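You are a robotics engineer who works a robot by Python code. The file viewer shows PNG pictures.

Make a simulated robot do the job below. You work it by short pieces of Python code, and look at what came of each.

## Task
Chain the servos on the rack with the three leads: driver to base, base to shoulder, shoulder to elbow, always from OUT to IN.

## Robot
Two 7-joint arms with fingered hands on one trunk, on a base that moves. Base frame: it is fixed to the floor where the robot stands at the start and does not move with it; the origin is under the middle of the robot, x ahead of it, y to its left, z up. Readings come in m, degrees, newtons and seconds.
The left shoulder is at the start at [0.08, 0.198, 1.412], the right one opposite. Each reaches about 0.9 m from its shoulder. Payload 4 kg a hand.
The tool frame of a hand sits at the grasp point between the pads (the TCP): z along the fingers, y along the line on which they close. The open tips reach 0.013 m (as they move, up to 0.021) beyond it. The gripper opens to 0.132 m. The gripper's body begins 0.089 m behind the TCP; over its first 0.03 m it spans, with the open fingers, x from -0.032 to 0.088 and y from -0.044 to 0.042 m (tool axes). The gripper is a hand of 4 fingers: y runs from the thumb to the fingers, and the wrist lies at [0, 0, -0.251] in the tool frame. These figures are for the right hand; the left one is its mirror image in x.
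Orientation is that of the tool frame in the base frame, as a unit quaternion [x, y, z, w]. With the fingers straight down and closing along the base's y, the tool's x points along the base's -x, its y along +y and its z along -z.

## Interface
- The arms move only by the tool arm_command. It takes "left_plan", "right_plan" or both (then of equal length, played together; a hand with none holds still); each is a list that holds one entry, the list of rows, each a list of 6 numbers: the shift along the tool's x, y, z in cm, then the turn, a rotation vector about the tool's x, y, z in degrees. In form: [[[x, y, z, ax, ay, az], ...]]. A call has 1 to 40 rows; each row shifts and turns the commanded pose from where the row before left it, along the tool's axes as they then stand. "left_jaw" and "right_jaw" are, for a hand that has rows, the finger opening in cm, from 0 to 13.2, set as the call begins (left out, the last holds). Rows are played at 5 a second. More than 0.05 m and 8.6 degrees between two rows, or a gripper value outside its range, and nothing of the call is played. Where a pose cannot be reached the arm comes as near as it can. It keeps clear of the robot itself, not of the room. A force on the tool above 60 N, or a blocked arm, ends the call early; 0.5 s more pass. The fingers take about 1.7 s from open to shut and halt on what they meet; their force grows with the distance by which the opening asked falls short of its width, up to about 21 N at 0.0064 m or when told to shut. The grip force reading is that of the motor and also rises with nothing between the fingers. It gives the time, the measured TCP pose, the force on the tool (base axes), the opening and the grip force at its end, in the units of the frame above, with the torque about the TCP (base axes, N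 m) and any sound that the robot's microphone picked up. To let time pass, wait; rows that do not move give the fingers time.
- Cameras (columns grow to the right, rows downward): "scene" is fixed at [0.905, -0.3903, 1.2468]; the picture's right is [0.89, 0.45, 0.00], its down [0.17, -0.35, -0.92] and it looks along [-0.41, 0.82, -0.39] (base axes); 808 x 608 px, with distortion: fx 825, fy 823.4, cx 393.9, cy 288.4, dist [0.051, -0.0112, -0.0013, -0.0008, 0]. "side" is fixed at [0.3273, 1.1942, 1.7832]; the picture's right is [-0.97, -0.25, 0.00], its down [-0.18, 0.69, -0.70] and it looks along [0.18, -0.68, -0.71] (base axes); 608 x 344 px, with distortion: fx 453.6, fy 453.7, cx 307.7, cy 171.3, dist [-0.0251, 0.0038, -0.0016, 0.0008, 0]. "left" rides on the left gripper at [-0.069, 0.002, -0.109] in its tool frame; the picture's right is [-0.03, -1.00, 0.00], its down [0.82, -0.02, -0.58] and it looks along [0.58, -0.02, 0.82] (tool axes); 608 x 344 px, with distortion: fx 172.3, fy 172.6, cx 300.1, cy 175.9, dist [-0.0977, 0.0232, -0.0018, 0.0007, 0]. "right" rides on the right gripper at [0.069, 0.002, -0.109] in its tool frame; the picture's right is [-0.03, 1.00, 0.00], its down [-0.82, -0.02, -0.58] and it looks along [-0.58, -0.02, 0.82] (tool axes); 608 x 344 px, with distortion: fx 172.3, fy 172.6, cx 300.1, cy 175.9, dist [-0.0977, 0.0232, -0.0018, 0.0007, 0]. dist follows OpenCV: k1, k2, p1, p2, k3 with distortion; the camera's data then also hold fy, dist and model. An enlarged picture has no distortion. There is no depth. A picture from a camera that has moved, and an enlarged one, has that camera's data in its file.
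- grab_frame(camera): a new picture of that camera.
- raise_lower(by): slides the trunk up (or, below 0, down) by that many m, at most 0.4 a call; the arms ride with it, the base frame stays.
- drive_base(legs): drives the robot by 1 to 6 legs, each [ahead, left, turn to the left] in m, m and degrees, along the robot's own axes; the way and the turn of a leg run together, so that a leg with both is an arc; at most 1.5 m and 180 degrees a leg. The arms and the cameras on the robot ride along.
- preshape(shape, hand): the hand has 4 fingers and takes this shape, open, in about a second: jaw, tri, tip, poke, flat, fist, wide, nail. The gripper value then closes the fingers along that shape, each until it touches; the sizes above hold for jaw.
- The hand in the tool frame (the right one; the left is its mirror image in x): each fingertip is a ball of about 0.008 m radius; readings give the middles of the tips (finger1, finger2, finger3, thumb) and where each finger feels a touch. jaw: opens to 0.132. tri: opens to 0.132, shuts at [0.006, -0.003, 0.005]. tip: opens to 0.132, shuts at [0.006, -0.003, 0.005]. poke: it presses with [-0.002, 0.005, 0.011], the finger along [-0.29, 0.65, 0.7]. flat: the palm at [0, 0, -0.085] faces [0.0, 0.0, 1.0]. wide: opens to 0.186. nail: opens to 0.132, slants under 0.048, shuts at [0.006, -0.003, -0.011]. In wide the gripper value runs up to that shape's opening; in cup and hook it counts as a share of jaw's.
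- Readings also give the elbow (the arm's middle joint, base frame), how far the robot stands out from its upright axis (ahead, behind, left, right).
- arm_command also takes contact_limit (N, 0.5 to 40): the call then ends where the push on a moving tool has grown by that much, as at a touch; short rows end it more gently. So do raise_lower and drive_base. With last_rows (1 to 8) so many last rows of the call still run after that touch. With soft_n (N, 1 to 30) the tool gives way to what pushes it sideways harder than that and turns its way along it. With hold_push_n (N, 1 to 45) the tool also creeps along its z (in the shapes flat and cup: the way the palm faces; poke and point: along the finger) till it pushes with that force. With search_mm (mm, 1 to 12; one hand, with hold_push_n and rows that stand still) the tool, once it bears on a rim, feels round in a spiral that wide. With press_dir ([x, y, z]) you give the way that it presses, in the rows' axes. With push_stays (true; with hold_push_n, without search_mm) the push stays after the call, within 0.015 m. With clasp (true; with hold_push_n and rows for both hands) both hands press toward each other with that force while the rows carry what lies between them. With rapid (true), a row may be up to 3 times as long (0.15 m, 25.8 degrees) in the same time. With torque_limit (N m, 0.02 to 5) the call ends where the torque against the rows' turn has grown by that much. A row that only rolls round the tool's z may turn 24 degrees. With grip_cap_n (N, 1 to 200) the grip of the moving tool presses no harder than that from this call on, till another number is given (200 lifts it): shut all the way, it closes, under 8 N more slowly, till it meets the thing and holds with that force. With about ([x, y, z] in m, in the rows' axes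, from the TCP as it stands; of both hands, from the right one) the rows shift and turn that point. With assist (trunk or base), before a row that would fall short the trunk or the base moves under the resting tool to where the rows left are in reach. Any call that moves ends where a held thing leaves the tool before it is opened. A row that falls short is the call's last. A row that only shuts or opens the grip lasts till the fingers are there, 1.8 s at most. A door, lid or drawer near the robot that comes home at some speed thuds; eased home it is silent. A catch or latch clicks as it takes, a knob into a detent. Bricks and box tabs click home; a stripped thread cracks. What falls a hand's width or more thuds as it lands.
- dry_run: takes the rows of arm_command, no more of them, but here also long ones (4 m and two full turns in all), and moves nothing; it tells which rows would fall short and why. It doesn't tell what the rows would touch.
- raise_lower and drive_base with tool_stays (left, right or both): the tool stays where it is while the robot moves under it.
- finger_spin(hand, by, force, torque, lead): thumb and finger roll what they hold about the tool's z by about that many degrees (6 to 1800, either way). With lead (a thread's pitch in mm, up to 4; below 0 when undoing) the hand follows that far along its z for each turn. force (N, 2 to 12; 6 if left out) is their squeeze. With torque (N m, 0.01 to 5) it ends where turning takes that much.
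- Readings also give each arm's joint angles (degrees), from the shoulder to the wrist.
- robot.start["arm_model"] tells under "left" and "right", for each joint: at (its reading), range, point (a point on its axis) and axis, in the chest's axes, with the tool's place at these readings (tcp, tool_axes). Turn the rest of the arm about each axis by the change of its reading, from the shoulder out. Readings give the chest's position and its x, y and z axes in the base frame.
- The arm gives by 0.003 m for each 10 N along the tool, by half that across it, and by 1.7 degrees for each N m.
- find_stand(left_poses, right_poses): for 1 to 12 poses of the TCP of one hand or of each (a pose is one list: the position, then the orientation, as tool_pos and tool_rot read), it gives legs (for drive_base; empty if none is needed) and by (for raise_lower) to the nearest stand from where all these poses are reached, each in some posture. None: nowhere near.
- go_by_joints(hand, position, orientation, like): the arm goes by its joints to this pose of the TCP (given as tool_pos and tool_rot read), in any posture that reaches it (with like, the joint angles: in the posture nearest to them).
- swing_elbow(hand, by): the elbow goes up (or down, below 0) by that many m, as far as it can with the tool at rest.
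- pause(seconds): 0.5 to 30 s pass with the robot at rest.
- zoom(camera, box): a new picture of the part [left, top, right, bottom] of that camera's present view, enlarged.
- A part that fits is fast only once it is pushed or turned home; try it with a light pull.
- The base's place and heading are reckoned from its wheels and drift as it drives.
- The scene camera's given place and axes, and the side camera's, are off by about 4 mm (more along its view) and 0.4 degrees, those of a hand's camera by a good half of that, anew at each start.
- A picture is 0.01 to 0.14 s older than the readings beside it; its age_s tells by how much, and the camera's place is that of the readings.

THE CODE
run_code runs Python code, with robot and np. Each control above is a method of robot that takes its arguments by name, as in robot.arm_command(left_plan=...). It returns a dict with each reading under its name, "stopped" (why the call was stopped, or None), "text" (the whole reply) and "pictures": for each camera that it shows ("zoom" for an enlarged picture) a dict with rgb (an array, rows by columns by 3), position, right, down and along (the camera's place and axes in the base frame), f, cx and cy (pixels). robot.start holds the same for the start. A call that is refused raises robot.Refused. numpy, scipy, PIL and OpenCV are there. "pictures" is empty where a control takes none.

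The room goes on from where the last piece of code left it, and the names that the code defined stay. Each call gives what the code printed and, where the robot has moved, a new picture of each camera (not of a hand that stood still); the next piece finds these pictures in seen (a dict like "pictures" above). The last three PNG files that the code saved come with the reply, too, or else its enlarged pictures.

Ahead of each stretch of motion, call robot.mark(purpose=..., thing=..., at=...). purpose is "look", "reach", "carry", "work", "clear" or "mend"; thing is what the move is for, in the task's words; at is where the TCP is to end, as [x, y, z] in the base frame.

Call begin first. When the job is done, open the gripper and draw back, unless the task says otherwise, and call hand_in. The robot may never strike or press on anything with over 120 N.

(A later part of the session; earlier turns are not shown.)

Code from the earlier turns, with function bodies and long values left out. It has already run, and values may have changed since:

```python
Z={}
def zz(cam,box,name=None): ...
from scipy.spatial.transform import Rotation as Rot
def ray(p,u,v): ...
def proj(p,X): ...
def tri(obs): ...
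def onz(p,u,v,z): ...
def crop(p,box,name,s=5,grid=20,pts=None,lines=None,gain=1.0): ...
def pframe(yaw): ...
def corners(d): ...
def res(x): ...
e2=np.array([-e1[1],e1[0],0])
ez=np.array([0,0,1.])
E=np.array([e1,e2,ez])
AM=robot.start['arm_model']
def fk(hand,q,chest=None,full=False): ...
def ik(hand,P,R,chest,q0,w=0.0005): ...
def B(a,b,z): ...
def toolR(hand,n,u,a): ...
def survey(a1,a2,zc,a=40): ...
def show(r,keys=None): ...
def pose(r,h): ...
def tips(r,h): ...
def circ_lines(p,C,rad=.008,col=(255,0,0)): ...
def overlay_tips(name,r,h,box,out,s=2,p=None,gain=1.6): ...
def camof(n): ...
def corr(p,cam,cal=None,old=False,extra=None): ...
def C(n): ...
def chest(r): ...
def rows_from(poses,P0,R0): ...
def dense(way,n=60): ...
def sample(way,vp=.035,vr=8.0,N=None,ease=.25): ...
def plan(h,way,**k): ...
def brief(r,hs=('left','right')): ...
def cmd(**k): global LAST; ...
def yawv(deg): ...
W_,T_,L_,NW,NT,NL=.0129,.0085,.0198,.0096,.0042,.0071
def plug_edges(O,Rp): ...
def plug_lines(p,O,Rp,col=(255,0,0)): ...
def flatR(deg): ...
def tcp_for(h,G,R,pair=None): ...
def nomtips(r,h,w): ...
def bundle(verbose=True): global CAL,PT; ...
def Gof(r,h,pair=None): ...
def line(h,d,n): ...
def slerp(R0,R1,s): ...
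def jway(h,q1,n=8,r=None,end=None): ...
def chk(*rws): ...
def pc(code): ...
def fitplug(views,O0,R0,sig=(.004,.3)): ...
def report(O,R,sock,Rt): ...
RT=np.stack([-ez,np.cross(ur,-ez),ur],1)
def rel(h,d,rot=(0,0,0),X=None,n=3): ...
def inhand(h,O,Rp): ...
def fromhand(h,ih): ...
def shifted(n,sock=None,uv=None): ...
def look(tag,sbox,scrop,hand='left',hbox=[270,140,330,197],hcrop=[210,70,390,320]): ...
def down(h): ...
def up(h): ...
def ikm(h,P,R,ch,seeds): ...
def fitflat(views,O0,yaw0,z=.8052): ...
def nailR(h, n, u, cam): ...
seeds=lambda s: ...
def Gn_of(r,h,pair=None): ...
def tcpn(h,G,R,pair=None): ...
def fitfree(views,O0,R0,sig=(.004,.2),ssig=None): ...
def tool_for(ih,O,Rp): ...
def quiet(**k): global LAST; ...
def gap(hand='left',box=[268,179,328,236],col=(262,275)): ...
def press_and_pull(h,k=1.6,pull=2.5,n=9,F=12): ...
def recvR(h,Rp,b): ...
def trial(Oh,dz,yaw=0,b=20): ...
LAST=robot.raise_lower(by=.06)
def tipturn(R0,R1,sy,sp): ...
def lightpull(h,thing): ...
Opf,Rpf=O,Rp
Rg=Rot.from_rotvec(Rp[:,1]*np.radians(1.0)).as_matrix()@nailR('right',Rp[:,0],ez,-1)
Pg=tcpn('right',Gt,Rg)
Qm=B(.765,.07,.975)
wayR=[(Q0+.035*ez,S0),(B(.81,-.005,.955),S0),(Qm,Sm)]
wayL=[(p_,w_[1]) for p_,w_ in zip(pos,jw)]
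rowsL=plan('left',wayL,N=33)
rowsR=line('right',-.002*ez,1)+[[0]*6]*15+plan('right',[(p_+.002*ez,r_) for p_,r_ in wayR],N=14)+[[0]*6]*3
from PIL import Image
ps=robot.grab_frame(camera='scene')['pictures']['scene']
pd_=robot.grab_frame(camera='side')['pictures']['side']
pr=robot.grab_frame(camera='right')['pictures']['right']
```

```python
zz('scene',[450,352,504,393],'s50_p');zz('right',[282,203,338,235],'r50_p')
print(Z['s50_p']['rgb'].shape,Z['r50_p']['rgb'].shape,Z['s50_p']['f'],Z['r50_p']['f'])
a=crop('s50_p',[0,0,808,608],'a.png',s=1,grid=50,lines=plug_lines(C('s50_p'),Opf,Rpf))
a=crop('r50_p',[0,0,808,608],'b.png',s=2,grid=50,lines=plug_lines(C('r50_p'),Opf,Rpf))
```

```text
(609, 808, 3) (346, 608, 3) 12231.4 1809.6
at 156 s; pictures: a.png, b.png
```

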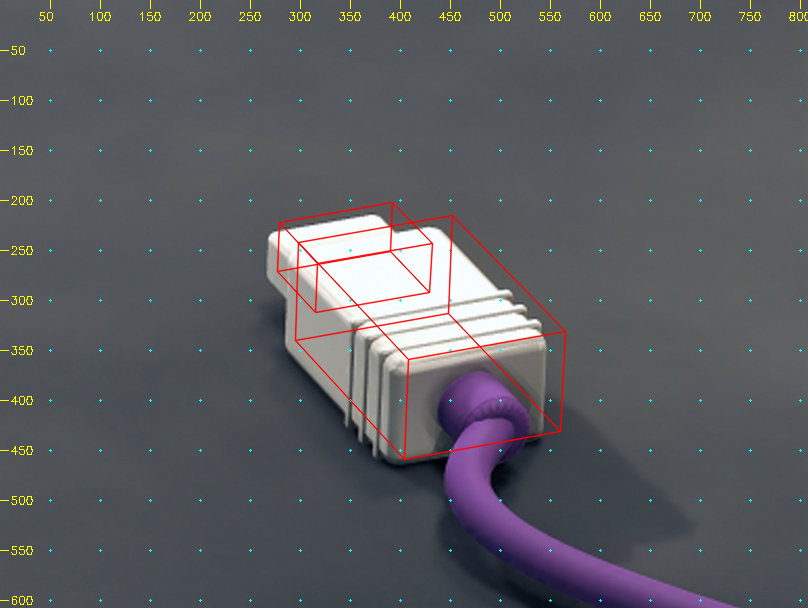

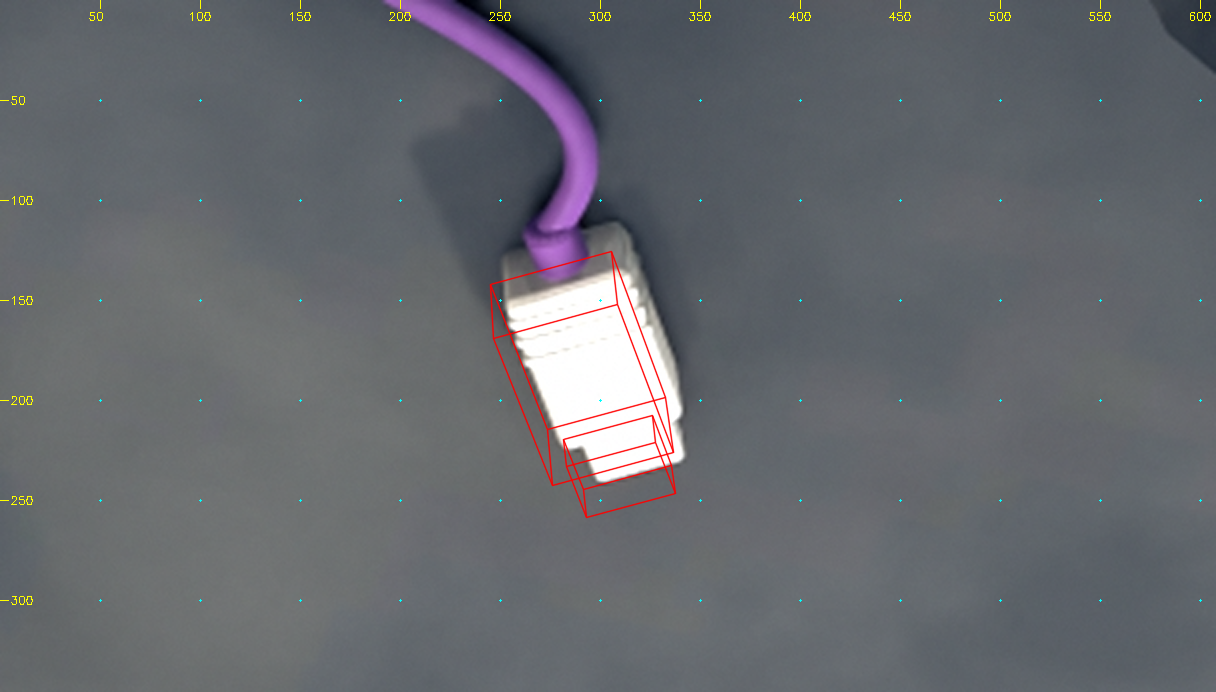

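```python
vs=[(C('s50_p'),[('r++',388,363),('r+-',388,466),('r-+',549,335),('f++',286,252),('f+-',285,350),('f-+',439,225),('t++',268,233),('t-+',379,213)]),
    (C('r50_p'),[('r++',317,135),('r-+',252,152),('r+-',313,110),('r--',250,127),('f++',342,209),('f-+',281,226),('t++',343,231),('t-+',299,242)])]
Opf,Rpf,S_=fitflat(vs,E@Opf,122)
n,w,u=Rpf.T
Rg=nailR('right',n,ez,-1)
# 1 deg tilt so that the holding pair (x=-0.018) is lower
for sg in(1,-1):
    Rt_=Rot.from_rotvec(w*np.radians(sg)).as_matrix()@Rg
    if (Rt_@np.array([-.018,0,0]))[2]<0: Rg=Rt_;break
G=Opf-.0145*n;G[2]=.809
Pg=tcpn('right',G,Rg);print(E@Pg,E@Rg)
Ph=Pg+.018*ez
ch=chest(LAST)
print(ikm('right',Ph,Rg,ch,[LAST['right_joint angles']]))
P0,R0=pose(LAST,'right')
rw=plan('right',[(B(.725,.19,.90),slerp(R0,Rg,.75)),(Ph+.02*ez,Rg),(Ph,Rg)],vp=.03)
chk(rw);print(robot.dry_run(right_plan=[rw])['text'])
```

```text
rms 1.93 O [0.6839 0.2541 0.8045] yaw 123.2 shifts mm [[-0.3, 1.1, -0.3], [0.3, -1.1, -1.0]]
[0.7018 0.2268 0.7978] [[ 0.5475 -0.8367  0.0096]
 [-0.8366 -0.5476 -0.0146]
 [ 0.0175 -0.     -0.9998]]
[(np.float64(0.0), [-33, 11, 28, 58, 138, 120, -41])]
11 rows; max 2.72 2.66
every row is in reach
right fingertips at the last pose, as now bent (base frame): [[0.637, 0.34, 0.81], [0.612, 0.365, 0.81], [0.64, 0.394, 0.81], [0.665, 0.368, 0.81]]
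at 156 s; pictures: scene, side
```

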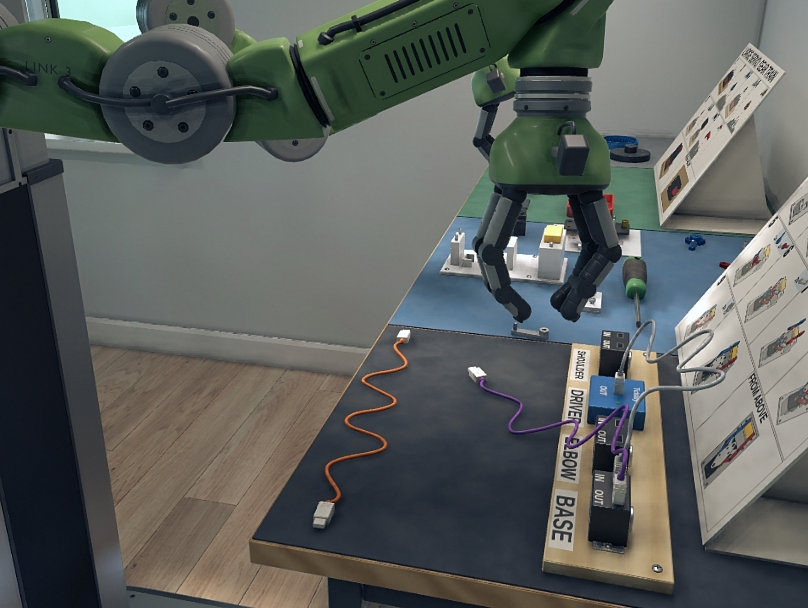

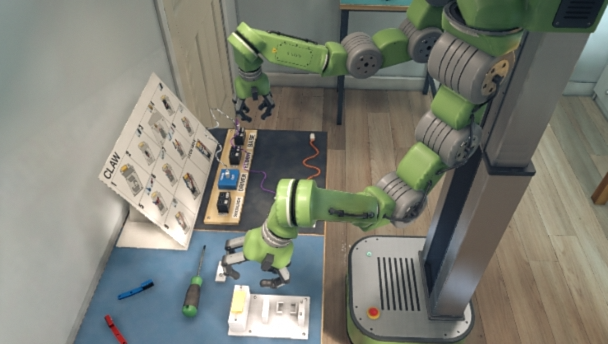

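```python
zz('right',[258,150,348,235],'r50_q')
p=C('r50_q');pts=[]
for xh in(.018,-.018):
    for y in(-.0195,0,.0195):
        X=Pg+Rg@np.array([xh,y,-.0115]);X[2]=.8025;pts.append(proj(p,X)[0])
crop('r50_q',[0,0,808,700],'a.png',s=2,grid=50,pts=pts,lines=plug_lines(p,Opf,Rpf));
```

```text
at 156 s; pictures: a.png
```

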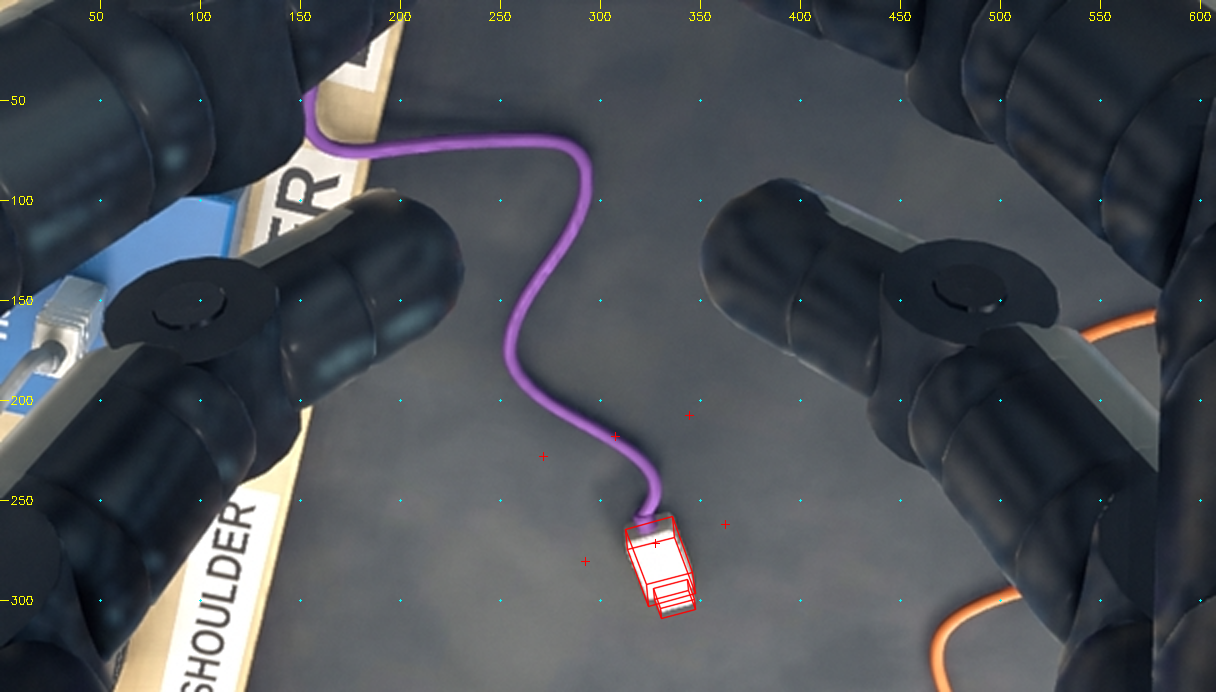

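```python
robot.mark(purpose='reach',thing='purple lead, far plug',at=Pg.tolist())
LAST=robot.preshape(shape='jaw',hand='left')
LAST=robot.preshape(shape='nail',hand='right')
P0,R0=pose(LAST,'right')
rw=plan('right',[(B(.725,.19,.90),slerp(R0,Rg,.75)),(Ph+.02*ez,Rg),(Ph,Rg)],vp=.03)
chk(rw)
r=cmd(right_plan=rw+[[0]*6],right_jaw=2.3);S50=r
zz('right',[240,150,360,260],'r51_p');zz('scene',[430,325,540,408],'s51_p')
p=C('r51_p');crop('r51_p',[0,0,808,700],'a.png',s=2,grid=50,lines=plug_lines(p,Opf,Rpf))
p=C('s51_p');crop('s51_p',[0,0,808,700],'b.png',s=1,grid=50,lines=plug_lines(p,Opf,Rpf));
```

```text
11 rows; max 2.71 2.66
t 160.6 stopped: None
right bench [0.7003 0.2271 0.8145] F [-0.181  -0.3705 -0.1   ] T [-0.0293  0.0062 -0.03  ] w 0.0218 grip 0.1 q [-32.9, 8.6, 33.4, 54.2, 138.9, 118.5, -40.2]
   tips [[0.0174, 0.0186, -0.0107], [-0.0171, 0.0185, -0.0106], [-0.0182, -0.0191, -0.0108], [0.0178, -0.0199, -0.0114]]
  > right joints allow a turn about the tool's z of: [210.0, -140.0]
at 161 s; pictures: scene, right, left, side, a.png, b.png
```

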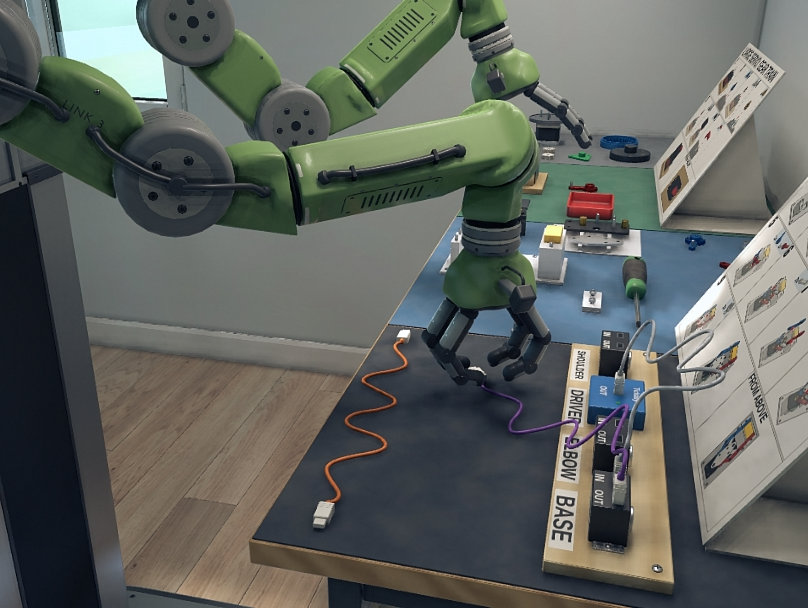

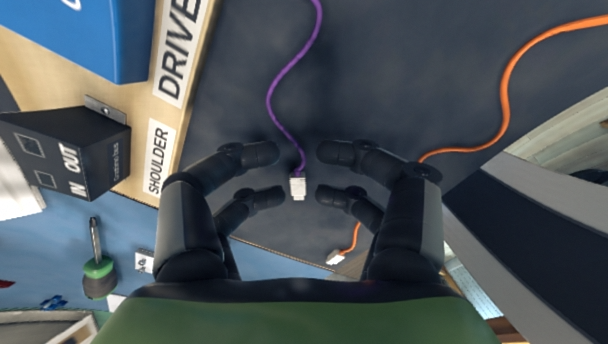

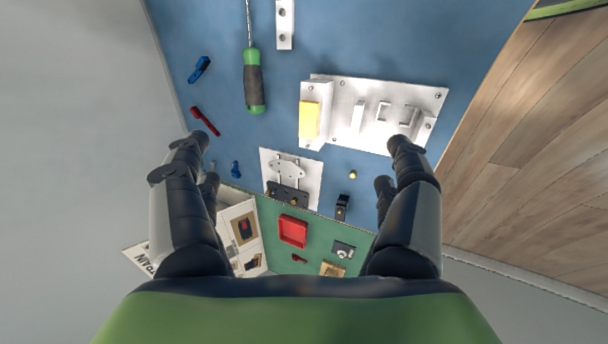

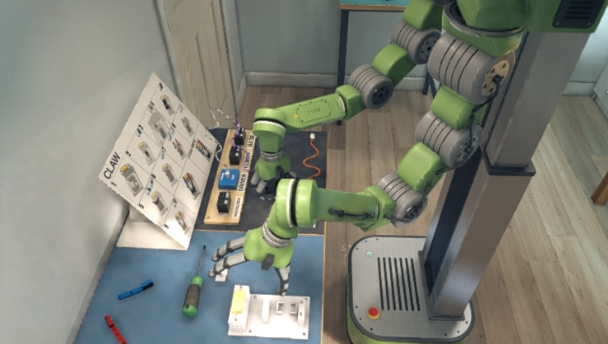

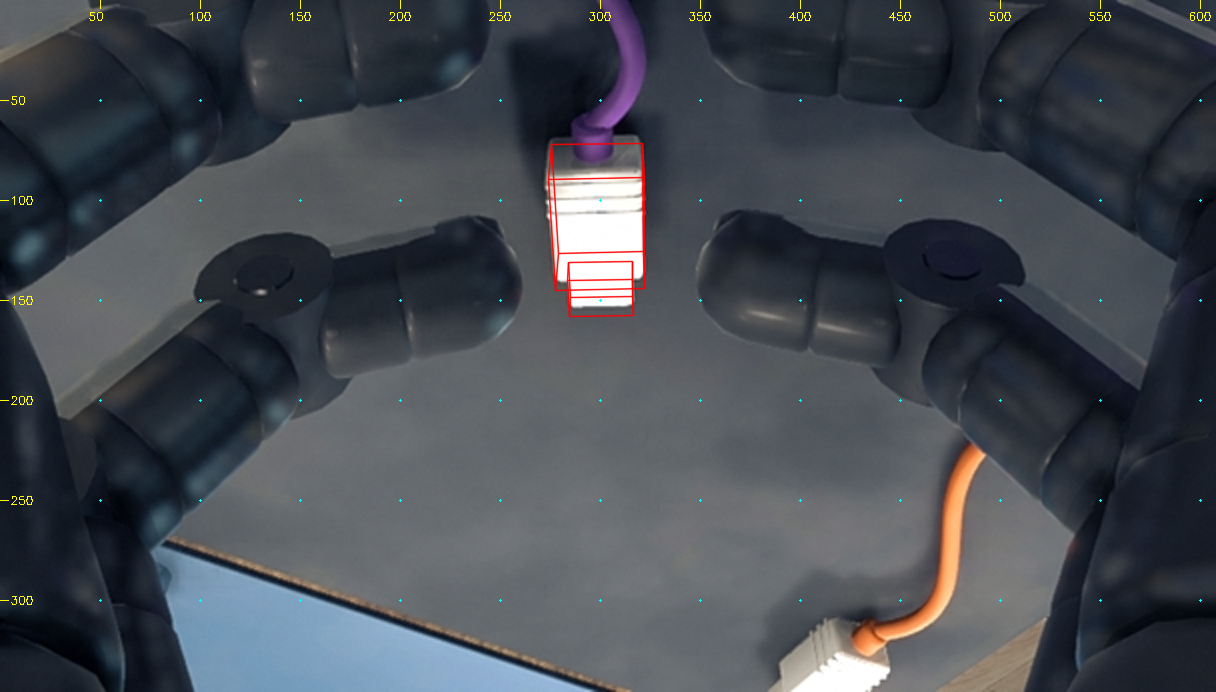

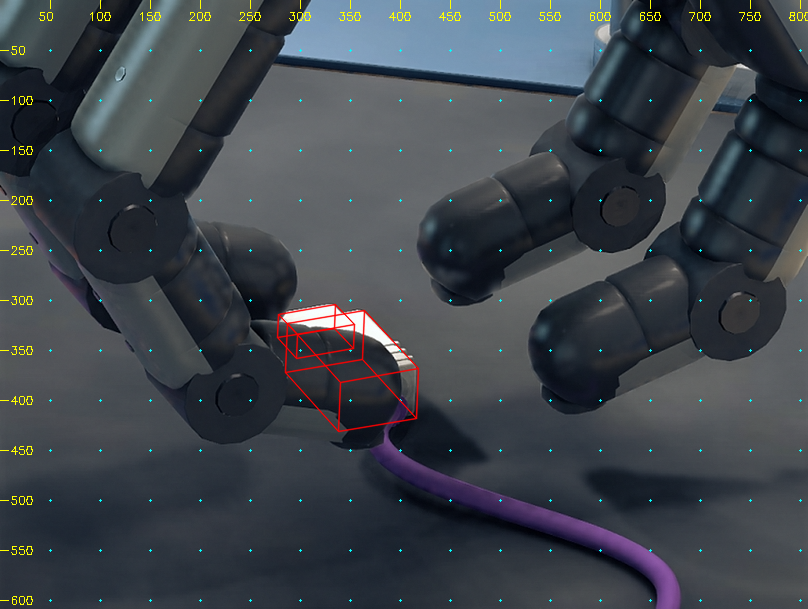

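```python
zz('right',[272,166,326,210],'r51_q');p=C('r51_q')
crop('r51_q',[0,0,808,700],'a.png',s=2,grid=50,lines=plug_lines(p,Opf,Rpf),gain=.8)
P,R=pose(LAST,'right')
tips=np.array(LAST['right_fingertips']);print([proj(p,P+R@t)[0].round(0) for t in tips])
print(R.T@(Opf-.0145*Rpf[:,0]-P))
```

```text
[array([522., -72.]), array([497., 239.]), array([113., 255.]), array([ 54., -62.])]
[-0.0173 -0.0012  0.0096]
at 161 s; pictures: a.png
```

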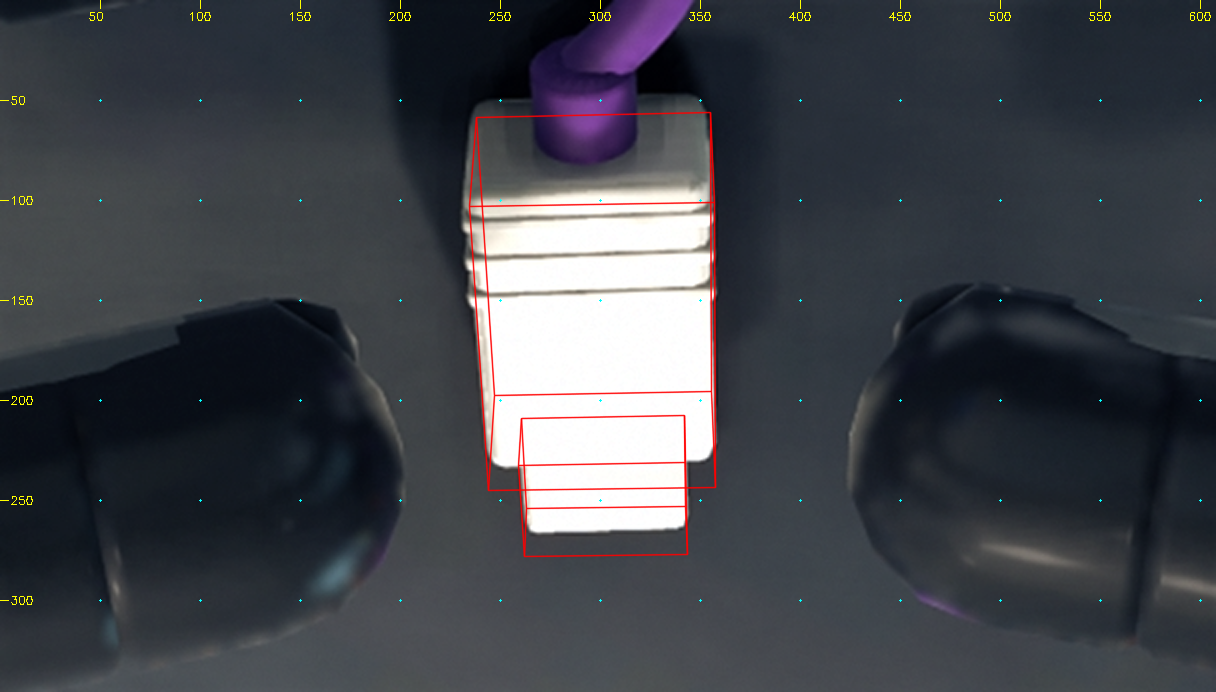

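```python
robot.mark(purpose='reach',thing='purple lead, far plug',at=Pg.tolist())
P,R=pose(LAST,'right')
d=R@np.array([.0014,-.0016,0])
r=cmd(right_plan=line('right',d*1-.007*ez,2)+line('right',-.0035*ez,1)+[[0]*6]*5,hold_push_n=3)
zz('right',[262,166,336,226],'r52_q');zz('scene',[430,335,540,418],'s52_p')
```

```text
t 162.7 stopped: None
right bench [0.703  0.2268 0.7979] F [ 0.1895 -0.5514  2.8   ] T [0.0572 0.0287 0.    ] w 0.0223 grip 0.1 q [-32.7, 10.3, 30.2, 52.9, 141.4, 114.2, -37.9]
   tips [[0.0174, 0.0186, -0.0107], [-0.0171, 0.0185, -0.0106], [-0.0182, -0.0191, -0.0108], [0.0183, -0.0199, -0.0111]]
  > left_mean force: [-0.22, -0.24, 0.02]
  > right_mean force: [0.49, 0.21, 1.31]
  > right_touch: [-, [-0.02, 0.0161, -0.0027], [-0.0209, -0.0156, -0.0027], -]
  > right joints allow a turn about the tool's z of: [210.0, -140.0]
at 163 s; pictures: scene, right, side, 349_zoom.png, 350_zoom.png
```

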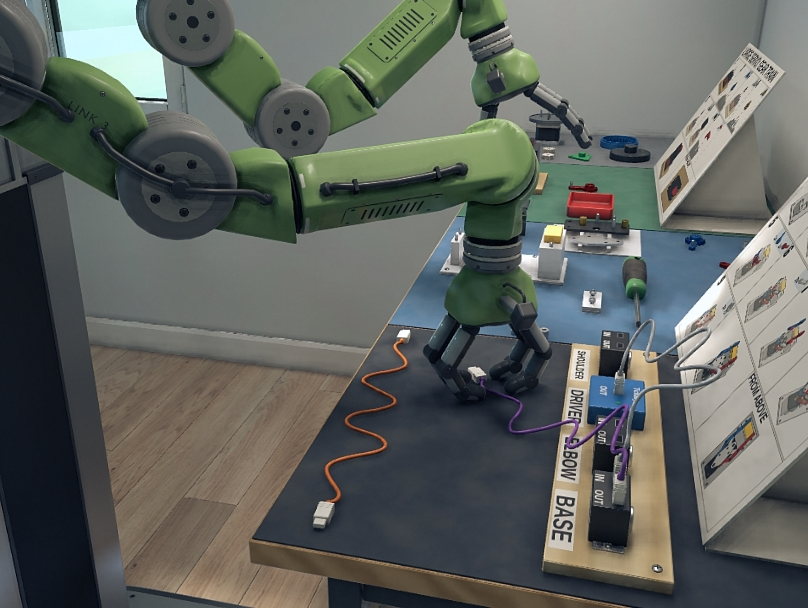

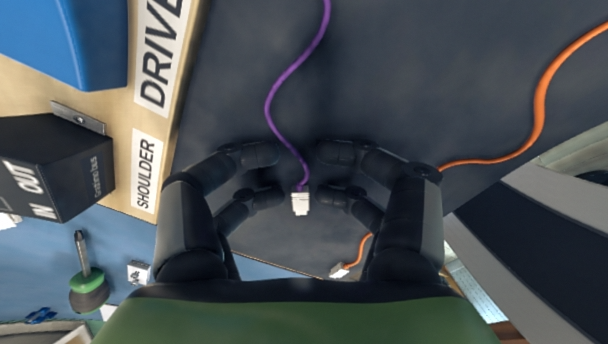

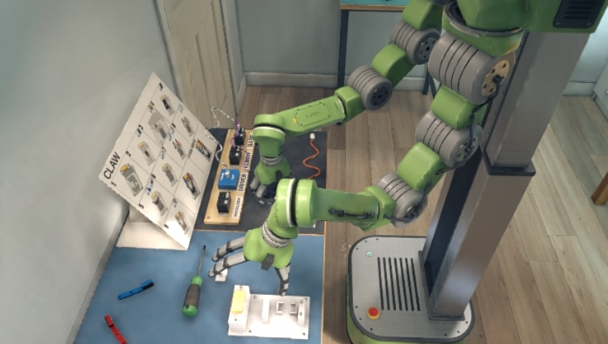

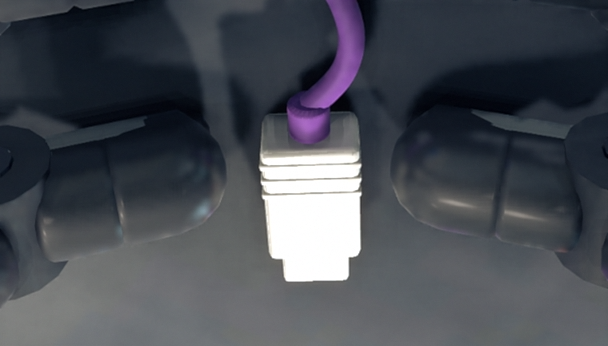

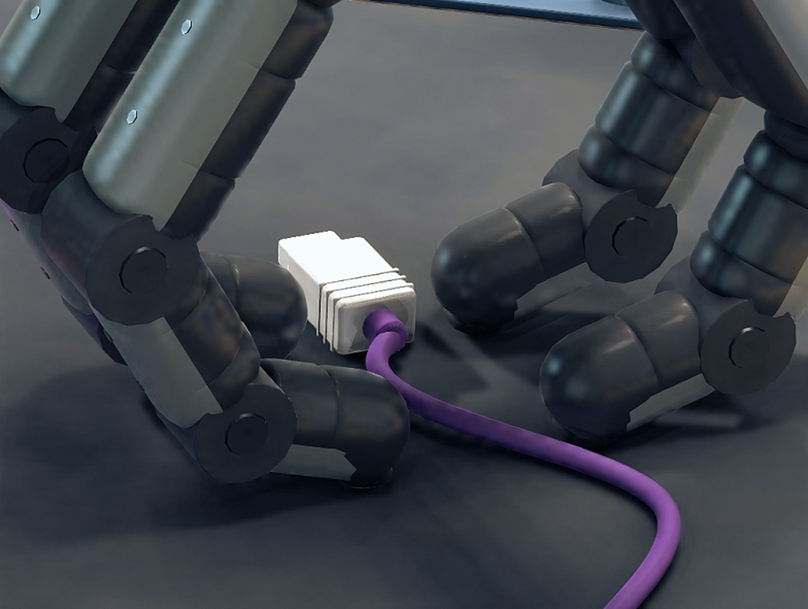

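```python
robot.mark(purpose='reach',thing='purple lead, far plug',at=pose(LAST,'right')[0].tolist())
r=cmd(right_plan=[[0]*6]*8,right_jaw=0,grip_cap_n=6,hold_push_n=3)
zz('right',[262,166,336,226],'r53_q')
if r['right_width']>.008:
    robot.mark(purpose='carry',thing='purple lead, far plug',at=(pose(LAST,'right')[0]+.014*ez).tolist())
    r=cmd(right_plan=line('right',.003*ez,1)+line('right',.011*ez,2))
    zz('right',[262,166,336,226],'r54_q');zz('scene',[430,325,540,408],'s54_p')
```

```text
t 164.4 stopped: None
right bench [0.7032 0.2267 0.798 ] F [ 0.1271 -0.8449  2.7   ] T [-0.0551 -0.0189  0.02  ] w 0.0025 grip 5.6 q [-32.8, 10.4, 30.2, 52.8, 141.2, 114.3, -37.9]
   tips [[0.0184, 0.0061, -0.0101], [-0.0183, 0.0123, -0.0118], [-0.0187, -0.0128, -0.0117], [0.0185, -0.0065, -0.0099]]
  > left_mean force: [-0.07, -0.08, -0.24]
  > right_mean force: [-0.21, -0.18, 3.4]
  > right_touch: [[0.017, 0.0057, -0.0035], [-0.019, 0.0061, -0.0117], [-0.0186, -0.0067, -0.0106], [0.0185, -0.0064, -0.0026]]
  > right joints allow a turn about the tool's z of: [210.0, -140.0]
at 164 s; pictures: scene, right, side, 353_zoom.png
```

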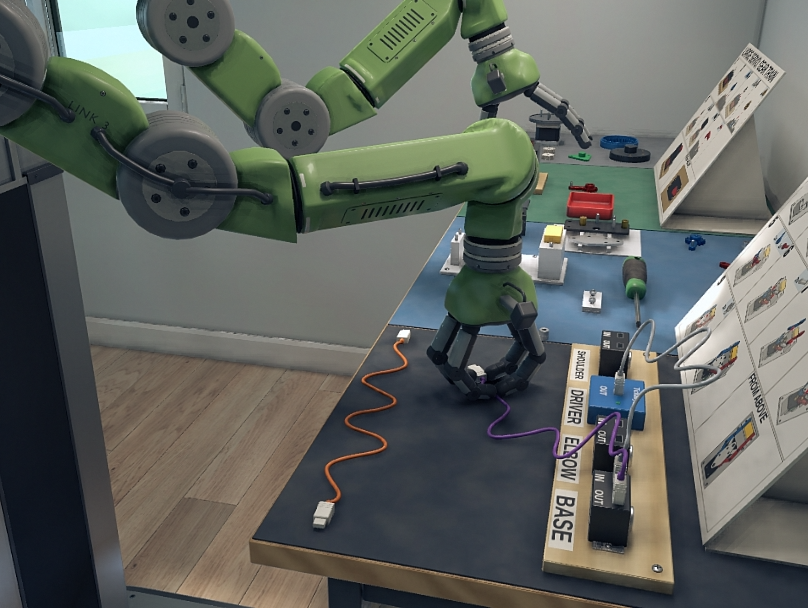

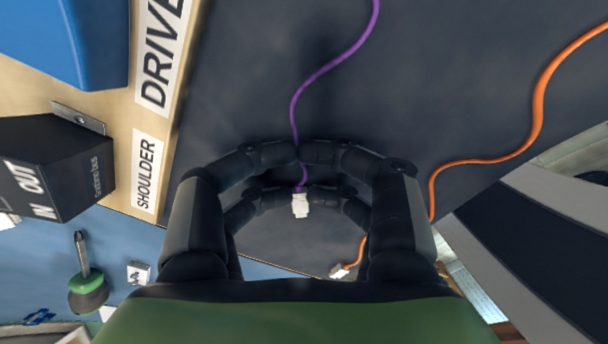

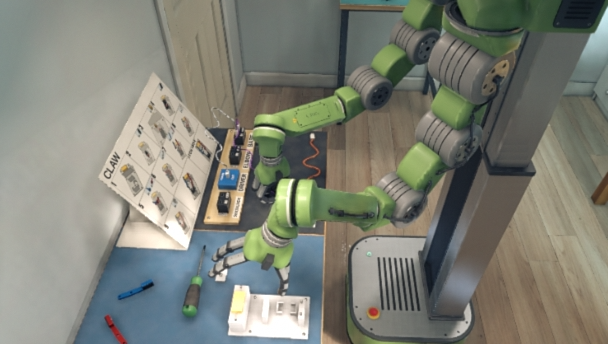

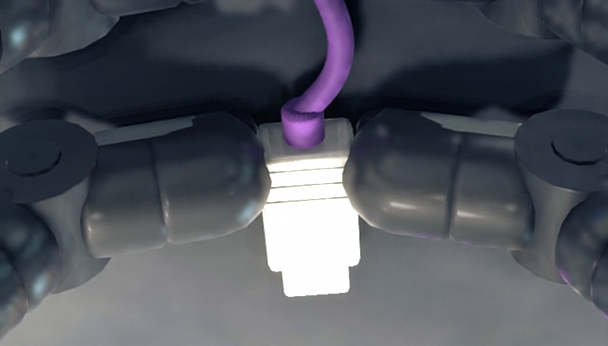

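```python
robot.mark(purpose='carry',thing='purple lead, far plug',at=(pose(LAST,'right')[0]+.014*ez).tolist())
r=cmd(right_plan=line('right',.003*ez,1)+line('right',.011*ez,2))
zz('right',[262,136,336,226],'r54_q');zz('scene',[440,330,530,398],'s54_p')
```

```text
t 165.5 stopped: None
right bench [0.7032 0.2257 0.8111] F [0.3766 0.3289 0.6   ] T [-0.0196  0.0042  0.02  ] w 0.0021 grip 6.3 q [-32.7, 9.2, 32.6, 53.8, 139.5, 117.6, -39.8]
   tips [[0.0182, 0.0046, -0.0102], [-0.0183, 0.0123, -0.0118], [-0.0187, -0.0128, -0.0117], [0.0195, -0.0085, -0.0103]]
  > right_touch: [-, [-0.0191, 0.0066, -0.0117], [-0.0177, -0.0075, -0.0109], -]
  > right joints allow a turn about the tool's z of: [210.0, -140.0]
at 165 s; pictures: scene, right, side, 356_zoom.png, 357_zoom.png
```

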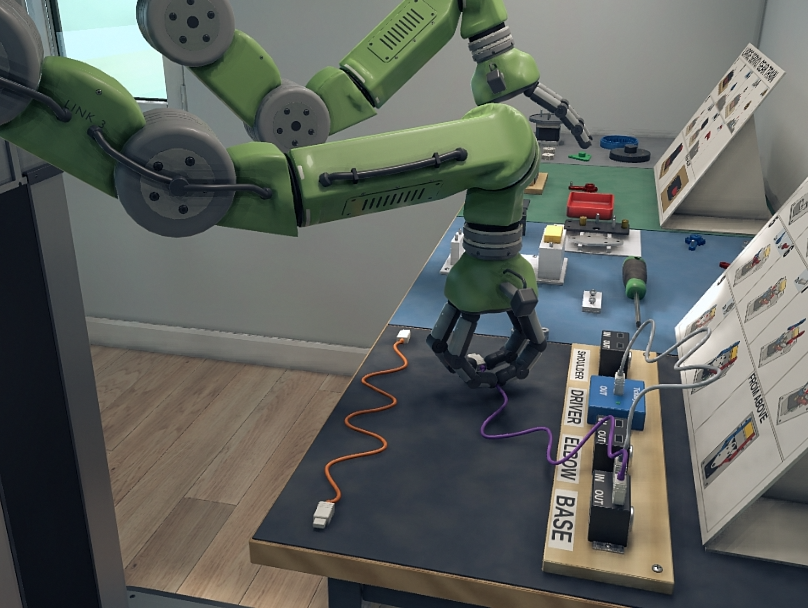

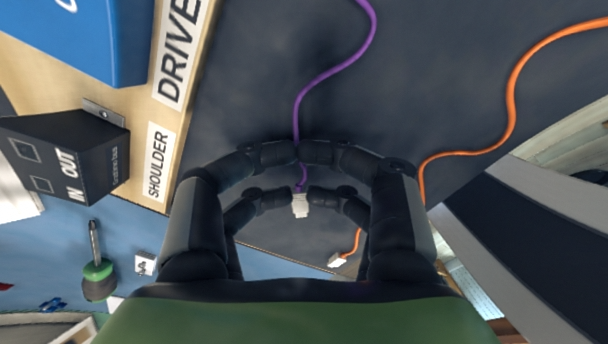

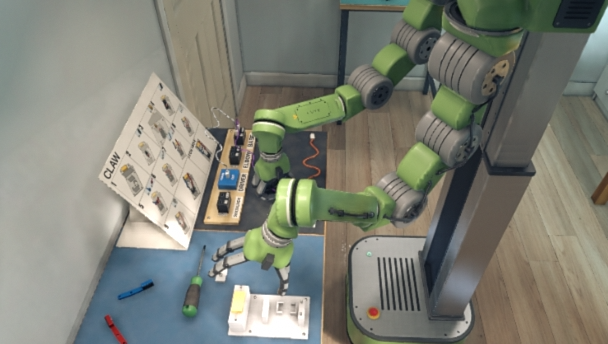

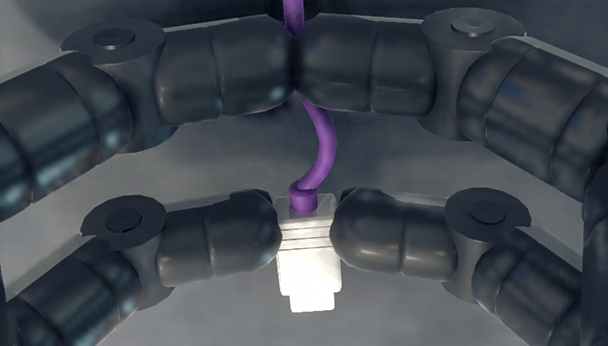

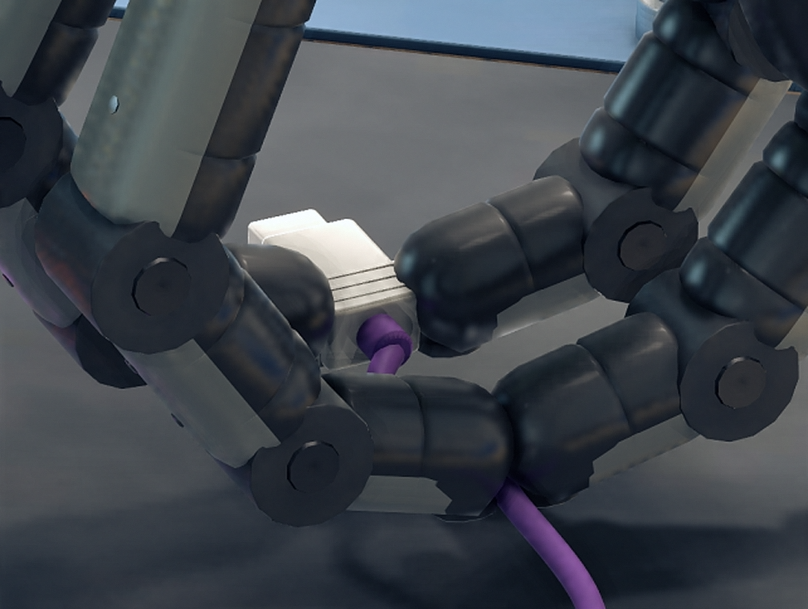

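```python
robot.mark(purpose='carry',thing='purple lead, far plug',at=(pose(LAST,'right')[0]+.02*ez).tolist())
r=cmd(right_plan=line('right',.02*ez,4)+[[0]*6],right_jaw=0,grip_cap_n=18)
zz('right',[276,186,326,224],'r55_q');zz('scene',[448,318,516,369],'s55_p')
P,R=pose(LAST,'right')
ih0=(pose(S50,'right')[1].T@(Opf-Pg),pose(S50,'right')[1].T@Rpf)
O_,R_=fromhand('right',ih0)
crop('r55_q',[0,0,808,700],'a.png',s=2,grid=50,lines=plug_lines(C('r55_q'),O_,R_),gain=.7)
crop('s55_p',[0,0,808,700],'b.png',s=1,grid=50,lines=plug_lines(C('s55_p'),O_,R_));
```

```text
t 166.6 stopped: None
right bench [0.7035 0.2263 0.832 ] F [-1.1053  1.0528  0.5   ] T [-0.0098  0.0021  0.01  ] w 0.0013 grip 18.1 q [-32.8, 8.0, 35.8, 54.8, 136.9, 122.0, -42.4]
   tips [[0.0184, 0.0051, -0.0112], [-0.0183, 0.0123, -0.0118], [-0.0187, -0.0128, -0.0117], [0.0195, -0.0066, -0.0099]]
  > right_touch: [-, [-0.0201, 0.0064, -0.008], [-0.0189, -0.0066, -0.0075], -]
  > right joints allow a turn about the tool's z of: [220.0, -130.0]
at 167 s; pictures: scene, right, side, a.png, b.png
```

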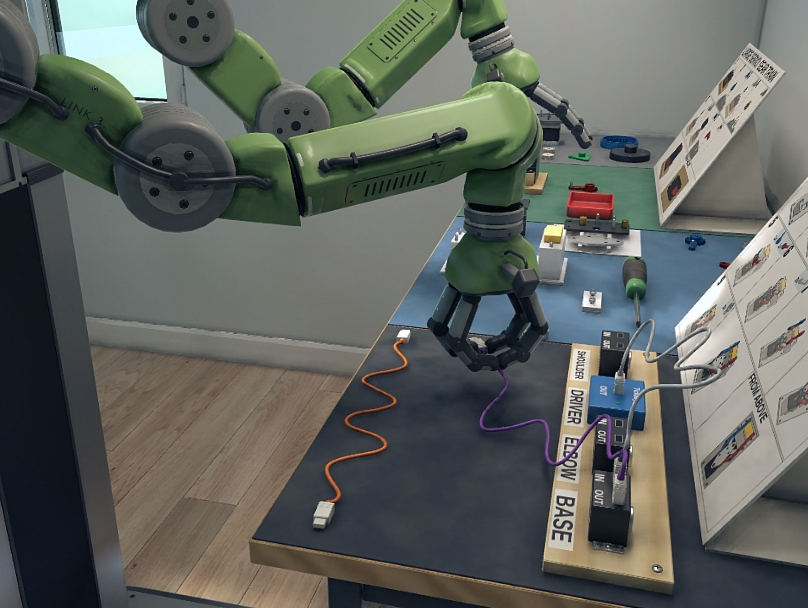

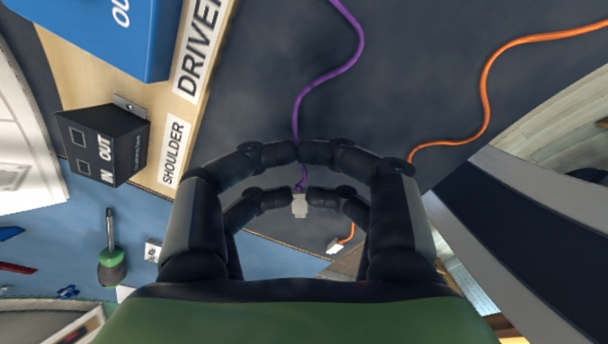

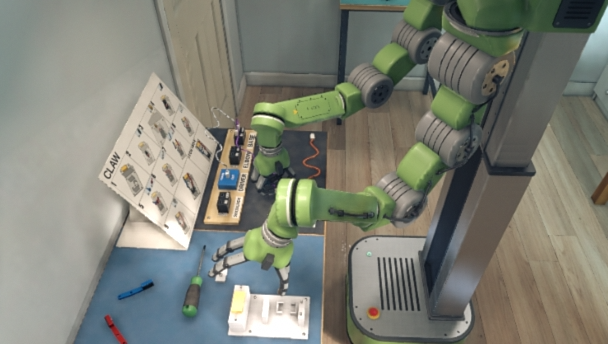

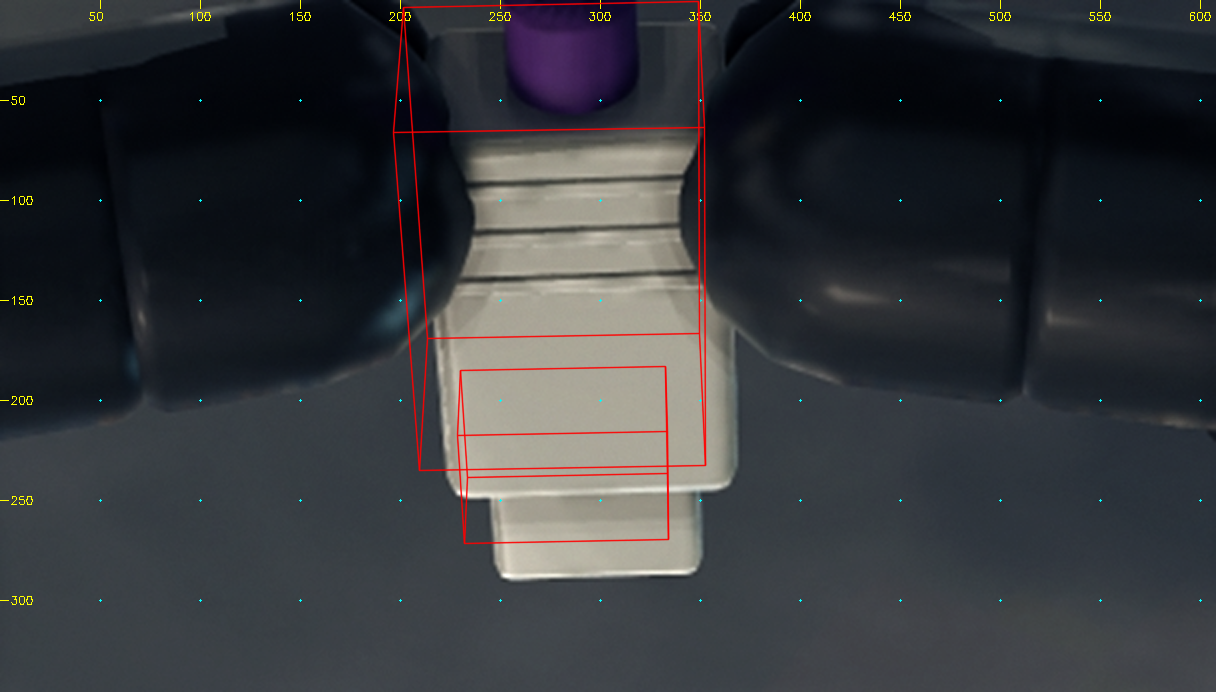

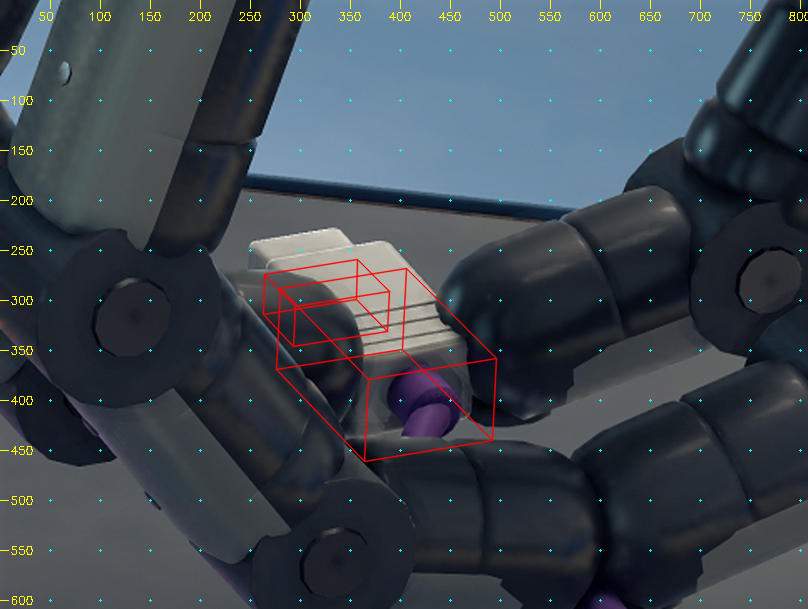

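```python
vs=[(C('r55_q'),[('f++',369,244),('f-+',225,249),('t++',352,286),('t-+',249,290),('r+-',361,12),('r--',213,16),('r0+',289,71)]),
    (C('s55_p'),[('t++',249,243),('t-+',338,226),('f-+',391,239),('f++',264,260),('r-+',467,333)])]
O_,R_=fitfree(vs,O_,R_)
ihp=inhand('right',O_,R_);print(ihp[0]*1000,'\n',ihp[1])
crop('r55_q',[0,0,808,700],'a.png',s=2,grid=50,lines=plug_lines(C('r55_q'),O_,R_),gain=.7)
Os=PT['sh_in']-RT[:,0]*0
Pt,Rt=tool_for(ihp,Os,RT)
print(E@Pt,E@Rt,'wrist',E@(Pt-.251*Rt[:,2]))
print(ikm('right',Pt,Rt,chest(LAST),[[-48,26,4,30,50,64,19],LAST['right_joint angles']]))
print(AM['right']['range'])
```

```text
rms 2.24 O [0.6839 0.2538 0.8396] shifts mm [[0.0, 0.0, 0.0], [-0.6, 3.2, 0.4]]
[-33.6707   1.2382  -8.2196] 
 [[-0.9979 -0.0038  0.0652]
 [-0.0017  0.9995  0.0323]
 [-0.0653  0.0322 -0.9973]]
[0.8452 0.2993 0.8817] [[-0.0652 -0.0368  0.9972]
 [ 0.0041 -0.9993 -0.0366]
 [ 0.9979  0.0017  0.0653]] wrist [0.5949 0.3085 0.8653]
[(np.float64(0.01), [-49, 43, -12, 19, 39, 75, 27]), (np.float64(0.01), [-49, 43, -12, 19, 39, 75, 27])]
[[-107.0, 107.0], [-66.0, 124.0], [-26.0, 95.0], [2.0, 147.0], [-164.0, 164.0], [-164.0, 164.0], [-172.0, 172.0]]
at 167 s; pictures: a.png
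```

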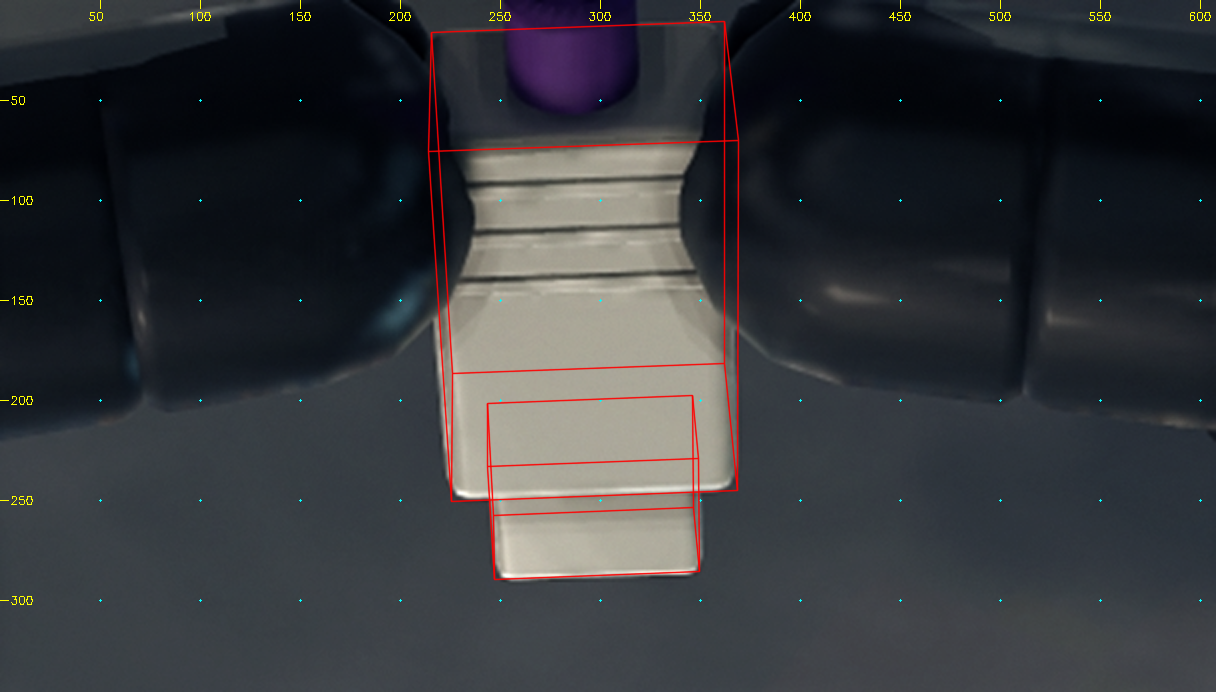

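```python
Rp_t=Rot.from_rotvec(e2*np.radians(1.8)).as_matrix()@RT   # small residual tilt keeps the wrist high
Pt,Rt=tool_for(ihp,PT['sh_in'],Rp_t);print('seated: wrist',E@(Pt-.251*Rt[:,2]),E@Rt[:,2])
O0,Rp0=fromhand('right',ihp)
Oe=PT['sh_in']+(NL+.009)*ez
way=[]
for O,sy,sp in[(B(.715,.268,.885),.5,.22),(B(.78,.29,.905),.9,.62),(B(.832,.298,.885),1,.95),(Oe,1,1)]:
    way.append(tool_for(ihp,O,tipturn(Rp0,Rp_t,sy,sp)))
rw=plan('right',way,vp=.025,vr=6.5);chk(rw)
q=np.array(LAST['right_joint angles']);ch=chest(LAST)
for P,R in sample([pose(LAST,'right')]+way,vp=.025,vr=6.5)[::2]:
    q,e=ik('right',P,R,ch,q);_,_,pts=fk('right',q,ch,True);print(np.round(q),round(e,3),'wrist',E@(P-.251*R[:,2]),'elbow',E@pts[3])
print(robot.dry_run(right_plan=[rw+[list(np.r_[way[-1][1].T@(-1.7*ez),0,0,0])]])['text'])
print(LAST['left_elbow'] if 'left_elbow' in LAST else [k for k in LAST])
```

```text
seated: wrist [0.5956 0.3085 0.873 ] [ 0.9988 -0.0366  0.034 ]
20 rows; max 1.43 6.2
[-33.  12.  27.  62. 134. 125. -45.] 0.0 wrist [0.6981 0.2329 1.087 ] elbow [0.443  0.0634 1.0643]
[-36.  11.  27.  66. 131. 123. -52.] 0.0 wrist [0.6834 0.2463 1.1044] elbow [0.437  0.0676 1.0631]
[-38.  10.  28.  69. 128. 119. -58.] 0.0 wrist [0.6672 0.2563 1.1179] elbow [0.4296 0.0698 1.0616]
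[-40.   8.  29.  71. 127. 112. -62.] 0.0 wrist [0.6494 0.2653 1.1223] elbow [0.4206 0.0705 1.0587]
[-44.   7.  29.  72. 122. 102. -60.] 0.0 wrist [0.6259 0.2822 1.1152] elbow [0.4092 0.073  1.055 ]
[-46.   6.  28.  72. 118.  91. -57.] 0.0 wrist [0.6074 0.2935 1.0985] elbow [0.3992 0.0727 1.0506]
[-48.   4.  27.  70. 113.  78. -51.] 0.0 wrist [0.5946 0.2969 1.069 ] elbow [0.3904 0.0685 1.0449]
[-49.   6.  24.  64. 101.  67. -35.] 0.0 wrist [0.5859 0.3035 1.0215] elbow [0.3873 0.0698 1.041 ]
[-50.  10.  19.  53.  80.  61. -13.] 0.0 wrist [0.5865 0.3081 0.9652] elbow [0.395  0.0802 1.042 ]
[-49.  22.   9.  37.  55.  65.  11.] 0.0 wrist [0.594  0.3085 0.9037] elbow [0.4191 0.1055 1.0543]
every row is in reach
right fingertips at the last pose, as now bent (base frame): [[0.755, 0.462, 0.897], [0.757, 0.455, 0.861], [0.752, 0.48, 0.861], [0.754, 0.474, 0.898]]
[0.2954, 0.512, 1.0418]
at 167 s; pictures: scene, side
```

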